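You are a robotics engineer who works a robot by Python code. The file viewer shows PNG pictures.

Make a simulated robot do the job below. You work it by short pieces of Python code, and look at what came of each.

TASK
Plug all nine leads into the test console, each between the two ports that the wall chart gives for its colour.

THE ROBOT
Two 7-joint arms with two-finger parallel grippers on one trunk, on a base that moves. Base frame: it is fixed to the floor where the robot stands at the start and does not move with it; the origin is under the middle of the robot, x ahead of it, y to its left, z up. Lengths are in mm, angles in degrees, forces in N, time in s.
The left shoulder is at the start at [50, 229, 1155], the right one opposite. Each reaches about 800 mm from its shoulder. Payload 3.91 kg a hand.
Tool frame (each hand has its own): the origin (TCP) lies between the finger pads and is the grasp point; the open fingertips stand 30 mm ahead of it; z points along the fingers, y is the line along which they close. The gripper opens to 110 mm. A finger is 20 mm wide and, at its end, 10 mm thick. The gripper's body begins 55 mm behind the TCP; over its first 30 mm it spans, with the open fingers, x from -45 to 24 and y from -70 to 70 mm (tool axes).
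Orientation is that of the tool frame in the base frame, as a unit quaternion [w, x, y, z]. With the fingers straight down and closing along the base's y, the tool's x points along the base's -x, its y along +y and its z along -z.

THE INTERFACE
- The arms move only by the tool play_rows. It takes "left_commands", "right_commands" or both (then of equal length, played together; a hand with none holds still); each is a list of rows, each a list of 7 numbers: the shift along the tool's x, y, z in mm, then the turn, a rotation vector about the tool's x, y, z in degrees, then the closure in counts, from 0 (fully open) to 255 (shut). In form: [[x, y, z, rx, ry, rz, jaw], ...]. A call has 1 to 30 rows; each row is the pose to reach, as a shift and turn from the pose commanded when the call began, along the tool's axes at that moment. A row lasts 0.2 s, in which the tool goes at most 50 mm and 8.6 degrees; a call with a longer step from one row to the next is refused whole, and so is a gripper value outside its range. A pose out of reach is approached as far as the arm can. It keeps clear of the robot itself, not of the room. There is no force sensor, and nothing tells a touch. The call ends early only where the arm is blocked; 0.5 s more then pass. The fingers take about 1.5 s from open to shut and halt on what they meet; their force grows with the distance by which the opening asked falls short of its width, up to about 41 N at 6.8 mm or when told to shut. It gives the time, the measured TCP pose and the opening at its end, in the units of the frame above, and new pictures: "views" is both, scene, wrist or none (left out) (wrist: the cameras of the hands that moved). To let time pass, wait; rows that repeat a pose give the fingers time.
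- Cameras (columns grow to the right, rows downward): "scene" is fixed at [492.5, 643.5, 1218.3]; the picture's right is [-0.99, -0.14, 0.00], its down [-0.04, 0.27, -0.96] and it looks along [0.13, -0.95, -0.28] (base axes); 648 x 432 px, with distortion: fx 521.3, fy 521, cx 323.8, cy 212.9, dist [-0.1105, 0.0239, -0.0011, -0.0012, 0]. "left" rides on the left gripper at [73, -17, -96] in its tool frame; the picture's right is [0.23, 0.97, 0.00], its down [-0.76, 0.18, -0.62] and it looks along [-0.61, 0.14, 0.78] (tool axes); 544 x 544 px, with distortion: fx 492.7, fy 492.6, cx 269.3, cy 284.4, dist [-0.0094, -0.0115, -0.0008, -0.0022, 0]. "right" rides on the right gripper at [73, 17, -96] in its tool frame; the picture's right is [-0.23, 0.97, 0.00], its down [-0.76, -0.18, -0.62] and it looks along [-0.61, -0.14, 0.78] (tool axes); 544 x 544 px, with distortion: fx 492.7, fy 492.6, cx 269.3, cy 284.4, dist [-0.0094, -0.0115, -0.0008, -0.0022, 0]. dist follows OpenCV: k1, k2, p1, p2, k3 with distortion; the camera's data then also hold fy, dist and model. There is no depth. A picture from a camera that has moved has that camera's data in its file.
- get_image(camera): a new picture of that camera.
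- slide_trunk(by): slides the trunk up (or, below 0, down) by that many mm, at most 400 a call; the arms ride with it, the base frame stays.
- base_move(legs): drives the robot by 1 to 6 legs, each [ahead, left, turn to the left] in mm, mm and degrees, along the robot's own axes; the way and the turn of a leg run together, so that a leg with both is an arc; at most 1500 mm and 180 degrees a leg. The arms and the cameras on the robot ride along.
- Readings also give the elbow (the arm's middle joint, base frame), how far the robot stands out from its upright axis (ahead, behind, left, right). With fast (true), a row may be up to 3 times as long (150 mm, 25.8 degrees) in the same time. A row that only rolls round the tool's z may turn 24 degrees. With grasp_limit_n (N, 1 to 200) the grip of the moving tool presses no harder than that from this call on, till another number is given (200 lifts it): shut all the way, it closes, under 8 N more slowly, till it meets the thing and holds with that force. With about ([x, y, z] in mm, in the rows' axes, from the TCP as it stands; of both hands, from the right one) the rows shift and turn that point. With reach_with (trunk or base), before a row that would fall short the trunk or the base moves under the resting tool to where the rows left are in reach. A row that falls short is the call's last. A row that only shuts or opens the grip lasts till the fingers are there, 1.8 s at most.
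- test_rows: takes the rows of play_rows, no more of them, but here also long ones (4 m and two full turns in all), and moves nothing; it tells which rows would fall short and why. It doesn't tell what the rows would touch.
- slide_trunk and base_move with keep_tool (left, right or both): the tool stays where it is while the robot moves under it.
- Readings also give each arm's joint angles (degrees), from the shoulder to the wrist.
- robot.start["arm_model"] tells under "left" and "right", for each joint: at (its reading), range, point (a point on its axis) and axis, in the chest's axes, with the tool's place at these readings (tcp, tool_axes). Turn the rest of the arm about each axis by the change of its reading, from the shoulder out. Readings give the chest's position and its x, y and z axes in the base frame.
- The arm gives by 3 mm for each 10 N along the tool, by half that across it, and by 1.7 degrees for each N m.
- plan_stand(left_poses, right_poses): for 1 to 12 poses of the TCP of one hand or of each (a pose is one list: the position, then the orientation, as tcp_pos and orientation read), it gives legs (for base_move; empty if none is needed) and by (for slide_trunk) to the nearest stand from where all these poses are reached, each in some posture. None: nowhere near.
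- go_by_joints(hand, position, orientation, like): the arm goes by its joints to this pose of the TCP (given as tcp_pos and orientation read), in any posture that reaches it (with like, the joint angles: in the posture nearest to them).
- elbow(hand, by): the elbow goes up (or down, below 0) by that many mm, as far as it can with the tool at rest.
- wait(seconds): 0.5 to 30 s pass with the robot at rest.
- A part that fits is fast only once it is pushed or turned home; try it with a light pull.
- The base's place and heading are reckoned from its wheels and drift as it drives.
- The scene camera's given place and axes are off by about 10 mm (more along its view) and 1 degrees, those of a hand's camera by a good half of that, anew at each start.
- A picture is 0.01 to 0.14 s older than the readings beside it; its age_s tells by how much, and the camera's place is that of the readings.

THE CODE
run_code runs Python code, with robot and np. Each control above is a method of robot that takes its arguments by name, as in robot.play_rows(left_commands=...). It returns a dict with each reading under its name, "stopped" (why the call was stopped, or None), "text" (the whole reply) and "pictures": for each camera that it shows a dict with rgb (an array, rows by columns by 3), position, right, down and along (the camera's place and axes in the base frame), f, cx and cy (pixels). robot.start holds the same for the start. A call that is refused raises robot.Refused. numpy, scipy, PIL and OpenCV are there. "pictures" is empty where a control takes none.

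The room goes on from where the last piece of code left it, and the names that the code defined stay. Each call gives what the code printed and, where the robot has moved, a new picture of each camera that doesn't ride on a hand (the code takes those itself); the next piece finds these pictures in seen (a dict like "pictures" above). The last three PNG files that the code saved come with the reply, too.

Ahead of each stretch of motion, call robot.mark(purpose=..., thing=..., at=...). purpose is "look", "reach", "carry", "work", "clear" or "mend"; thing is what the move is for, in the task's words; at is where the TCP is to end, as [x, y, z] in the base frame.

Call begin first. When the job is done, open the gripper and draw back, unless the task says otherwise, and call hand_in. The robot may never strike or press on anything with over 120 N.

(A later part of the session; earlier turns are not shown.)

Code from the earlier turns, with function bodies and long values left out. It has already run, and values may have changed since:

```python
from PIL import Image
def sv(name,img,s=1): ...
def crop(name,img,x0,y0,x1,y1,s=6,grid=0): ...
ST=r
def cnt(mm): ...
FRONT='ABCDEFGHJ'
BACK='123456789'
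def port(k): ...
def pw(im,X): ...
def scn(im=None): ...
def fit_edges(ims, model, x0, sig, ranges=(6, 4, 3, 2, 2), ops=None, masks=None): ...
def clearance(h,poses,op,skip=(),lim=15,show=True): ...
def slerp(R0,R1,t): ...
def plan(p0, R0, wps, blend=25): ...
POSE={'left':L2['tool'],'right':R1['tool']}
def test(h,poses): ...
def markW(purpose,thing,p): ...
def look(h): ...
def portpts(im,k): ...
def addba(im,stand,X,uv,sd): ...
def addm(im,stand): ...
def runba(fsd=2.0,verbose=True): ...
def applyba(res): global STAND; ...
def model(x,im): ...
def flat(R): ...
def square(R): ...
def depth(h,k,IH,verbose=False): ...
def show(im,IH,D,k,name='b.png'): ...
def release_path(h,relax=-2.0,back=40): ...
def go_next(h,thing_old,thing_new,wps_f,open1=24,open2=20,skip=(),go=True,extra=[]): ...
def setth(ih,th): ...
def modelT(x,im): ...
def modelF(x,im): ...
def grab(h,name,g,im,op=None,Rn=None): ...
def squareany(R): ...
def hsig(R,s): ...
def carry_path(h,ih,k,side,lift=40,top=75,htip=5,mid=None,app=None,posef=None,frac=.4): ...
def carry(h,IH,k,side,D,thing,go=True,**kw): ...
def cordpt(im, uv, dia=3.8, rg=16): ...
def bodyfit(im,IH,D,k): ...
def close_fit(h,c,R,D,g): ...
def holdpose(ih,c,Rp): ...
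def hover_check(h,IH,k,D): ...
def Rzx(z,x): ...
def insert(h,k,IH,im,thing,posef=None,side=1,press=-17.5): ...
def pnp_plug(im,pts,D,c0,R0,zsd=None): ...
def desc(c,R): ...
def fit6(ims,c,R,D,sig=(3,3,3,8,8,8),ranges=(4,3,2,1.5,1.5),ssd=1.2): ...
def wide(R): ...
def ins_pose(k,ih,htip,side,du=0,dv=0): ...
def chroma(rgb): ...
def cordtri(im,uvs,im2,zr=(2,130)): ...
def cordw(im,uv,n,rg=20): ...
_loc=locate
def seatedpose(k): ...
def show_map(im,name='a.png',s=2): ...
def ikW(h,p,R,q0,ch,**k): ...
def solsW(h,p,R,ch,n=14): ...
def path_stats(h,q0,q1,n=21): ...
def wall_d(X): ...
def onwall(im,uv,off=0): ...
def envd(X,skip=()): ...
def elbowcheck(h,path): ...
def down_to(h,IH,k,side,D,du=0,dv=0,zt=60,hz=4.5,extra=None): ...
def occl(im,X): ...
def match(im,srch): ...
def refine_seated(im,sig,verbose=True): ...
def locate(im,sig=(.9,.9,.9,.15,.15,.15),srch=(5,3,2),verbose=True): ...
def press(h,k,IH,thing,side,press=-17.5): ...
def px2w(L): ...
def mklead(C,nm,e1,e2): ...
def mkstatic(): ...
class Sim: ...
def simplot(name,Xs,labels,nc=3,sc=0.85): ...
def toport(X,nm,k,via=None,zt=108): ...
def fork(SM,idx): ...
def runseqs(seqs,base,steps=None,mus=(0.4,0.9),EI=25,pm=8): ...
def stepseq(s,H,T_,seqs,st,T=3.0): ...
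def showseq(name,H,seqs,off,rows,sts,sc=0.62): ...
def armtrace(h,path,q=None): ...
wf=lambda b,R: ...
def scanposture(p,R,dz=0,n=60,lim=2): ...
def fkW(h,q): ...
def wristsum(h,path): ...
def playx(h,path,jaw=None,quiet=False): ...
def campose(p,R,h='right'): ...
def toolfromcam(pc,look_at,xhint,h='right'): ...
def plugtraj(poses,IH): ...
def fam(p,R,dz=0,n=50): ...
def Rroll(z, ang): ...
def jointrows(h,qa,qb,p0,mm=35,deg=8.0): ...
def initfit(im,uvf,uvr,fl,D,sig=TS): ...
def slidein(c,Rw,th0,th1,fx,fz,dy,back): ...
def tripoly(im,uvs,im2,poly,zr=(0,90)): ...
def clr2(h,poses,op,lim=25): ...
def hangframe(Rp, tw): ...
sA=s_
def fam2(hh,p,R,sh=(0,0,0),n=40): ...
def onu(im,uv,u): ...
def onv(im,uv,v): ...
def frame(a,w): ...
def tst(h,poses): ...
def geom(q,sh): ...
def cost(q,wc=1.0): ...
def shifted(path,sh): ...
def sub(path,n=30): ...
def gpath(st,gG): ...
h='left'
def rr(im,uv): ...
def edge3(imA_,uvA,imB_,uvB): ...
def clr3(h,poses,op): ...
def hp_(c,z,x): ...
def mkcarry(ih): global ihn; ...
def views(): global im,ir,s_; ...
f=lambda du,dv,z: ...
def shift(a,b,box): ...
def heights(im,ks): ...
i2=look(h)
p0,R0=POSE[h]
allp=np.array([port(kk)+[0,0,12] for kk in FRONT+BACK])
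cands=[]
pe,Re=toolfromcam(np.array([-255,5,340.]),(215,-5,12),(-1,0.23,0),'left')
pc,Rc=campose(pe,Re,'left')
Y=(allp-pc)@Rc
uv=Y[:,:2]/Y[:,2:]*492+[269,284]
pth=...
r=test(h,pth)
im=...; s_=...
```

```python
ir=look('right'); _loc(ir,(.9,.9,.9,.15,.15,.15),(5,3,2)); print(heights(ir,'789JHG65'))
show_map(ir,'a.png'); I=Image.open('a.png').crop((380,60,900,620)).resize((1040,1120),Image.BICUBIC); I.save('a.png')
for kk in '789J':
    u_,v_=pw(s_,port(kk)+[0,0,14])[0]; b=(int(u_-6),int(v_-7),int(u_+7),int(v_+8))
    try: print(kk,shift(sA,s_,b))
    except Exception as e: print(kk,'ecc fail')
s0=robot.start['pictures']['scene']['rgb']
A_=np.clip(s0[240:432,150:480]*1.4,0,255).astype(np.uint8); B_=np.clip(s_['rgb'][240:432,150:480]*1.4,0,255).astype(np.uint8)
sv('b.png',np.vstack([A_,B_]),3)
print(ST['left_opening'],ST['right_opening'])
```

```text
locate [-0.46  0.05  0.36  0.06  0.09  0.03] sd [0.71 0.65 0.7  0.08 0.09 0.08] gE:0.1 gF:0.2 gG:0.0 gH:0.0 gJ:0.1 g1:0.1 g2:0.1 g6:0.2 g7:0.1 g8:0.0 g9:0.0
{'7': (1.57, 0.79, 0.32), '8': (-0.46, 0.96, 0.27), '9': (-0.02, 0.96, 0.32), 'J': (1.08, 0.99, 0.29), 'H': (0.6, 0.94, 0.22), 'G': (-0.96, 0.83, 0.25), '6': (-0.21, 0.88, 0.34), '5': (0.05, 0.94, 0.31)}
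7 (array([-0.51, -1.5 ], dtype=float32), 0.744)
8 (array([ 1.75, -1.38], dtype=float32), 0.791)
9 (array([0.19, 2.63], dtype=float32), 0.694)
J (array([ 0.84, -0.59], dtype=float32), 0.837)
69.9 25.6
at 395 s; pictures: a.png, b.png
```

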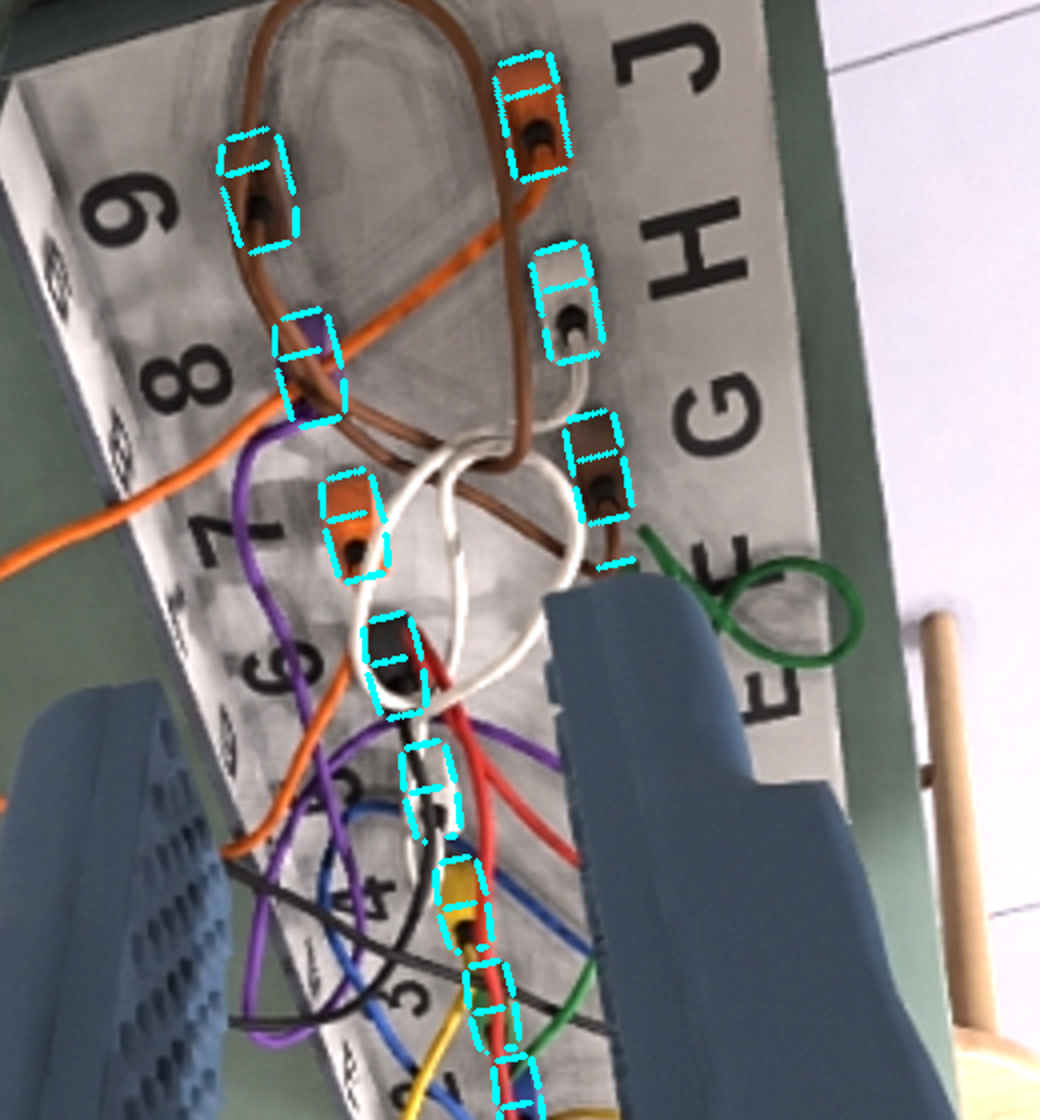

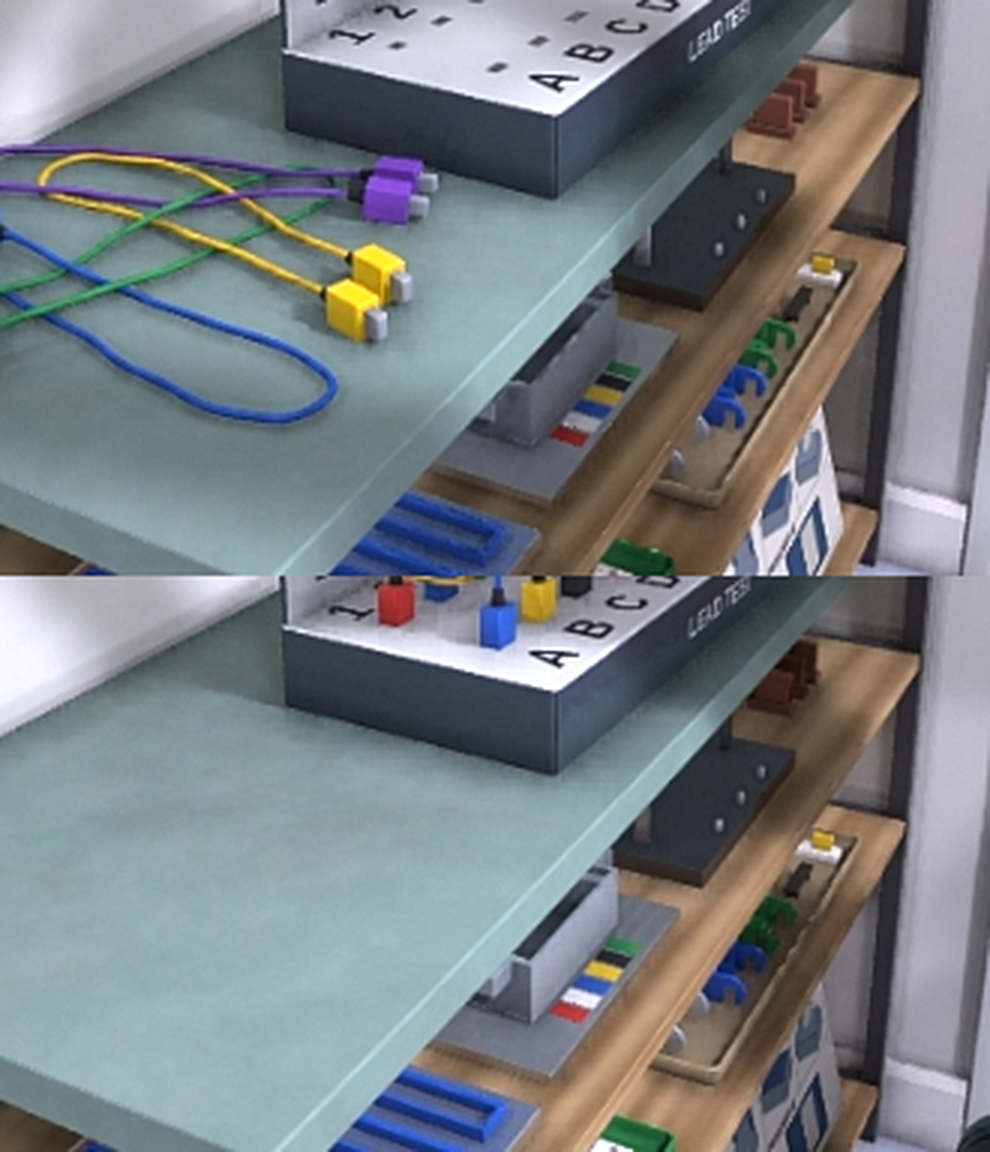

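```python
A_=np.clip(sA['rgb'][185:228,335:410]*1.5,0,255).astype(np.uint8); B_=np.clip(scn()['rgb'][185:228,335:410]*1.5,0,255).astype(np.uint8)
crop('a.png',np.vstack([A_,B_]),0,0,75,86,14,grid=0)
def colc(img,kk,test):
    u_,v_=pw(s_,port(kk)+[0,0,12])[0]; x0,y0=int(u_-4),int(v_-2); P=img[y0:y0+12,x0:x0+9].astype(float); return np.round(test(P).mean(1)).astype(int)
for kk,tf in (('7',lambda P:P[...,0]-P[...,2]),('8',lambda P:P[...,2]-P[...,1]),('J',lambda P:P[...,0]-P[...,2])): print(kk,colc(sA['rgb'],kk,tf),colc(s_['rgb'],kk,tf))
```

```text
7 [30 20 19 24 34 47 54 51 41 28 20 17] [30 29 37 52 66 74 74 63 42 21  9  6]
8 [24 31 34 34 34 35 34 27 14  2 -6 -8] [49 48 45 43 43 41 32 18  4 -3 -4  3]
J [66 68 69 67 65 63 57 46 28 10  0 -4] [65 63 59 54 50 48 45 36 23 10  1 -2]
at 395 s; pictures: a.png
```

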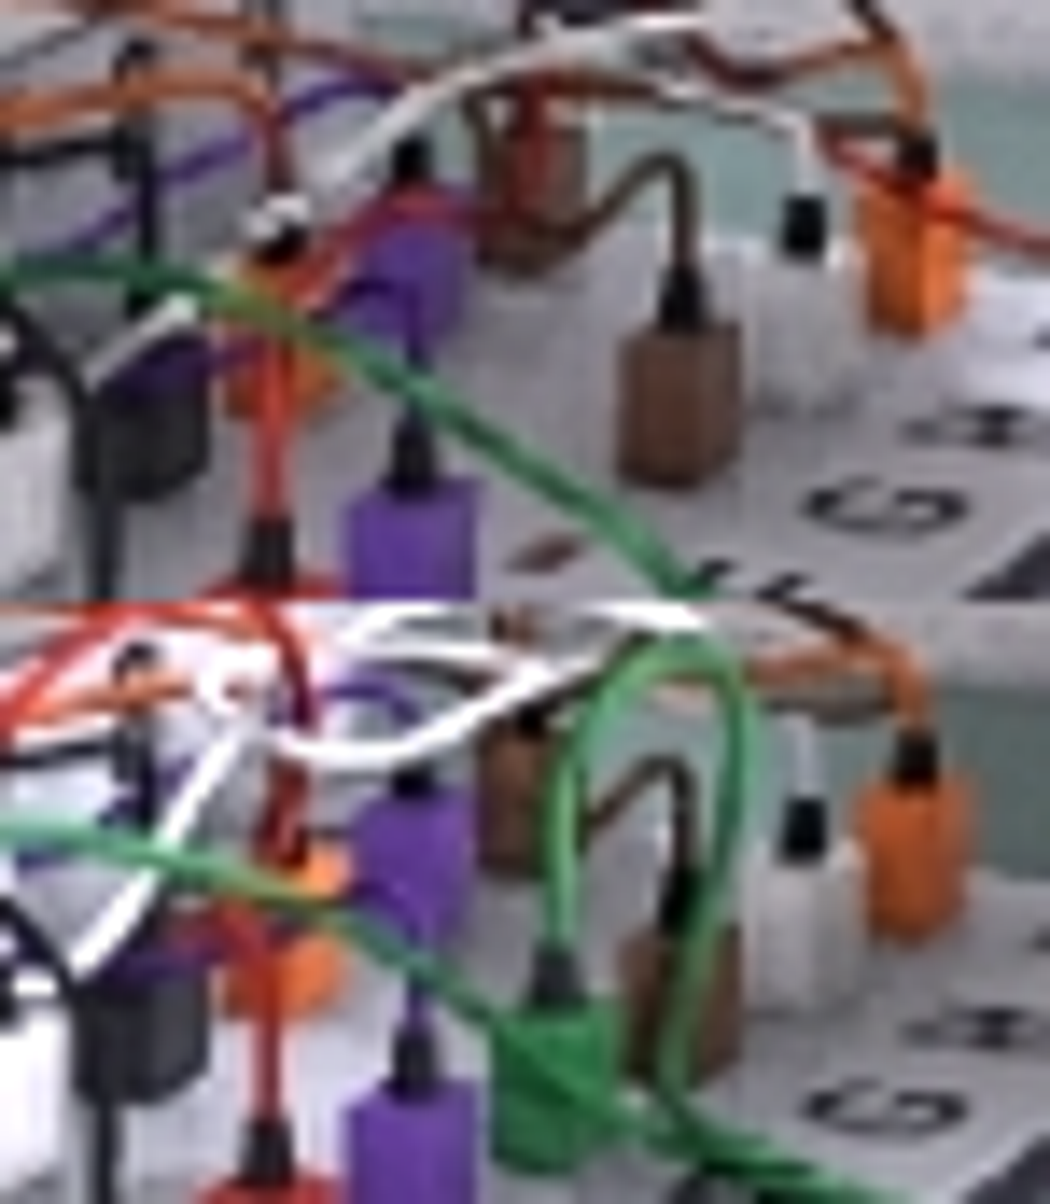

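Request:
hand_in()

```text
Handed in.
```

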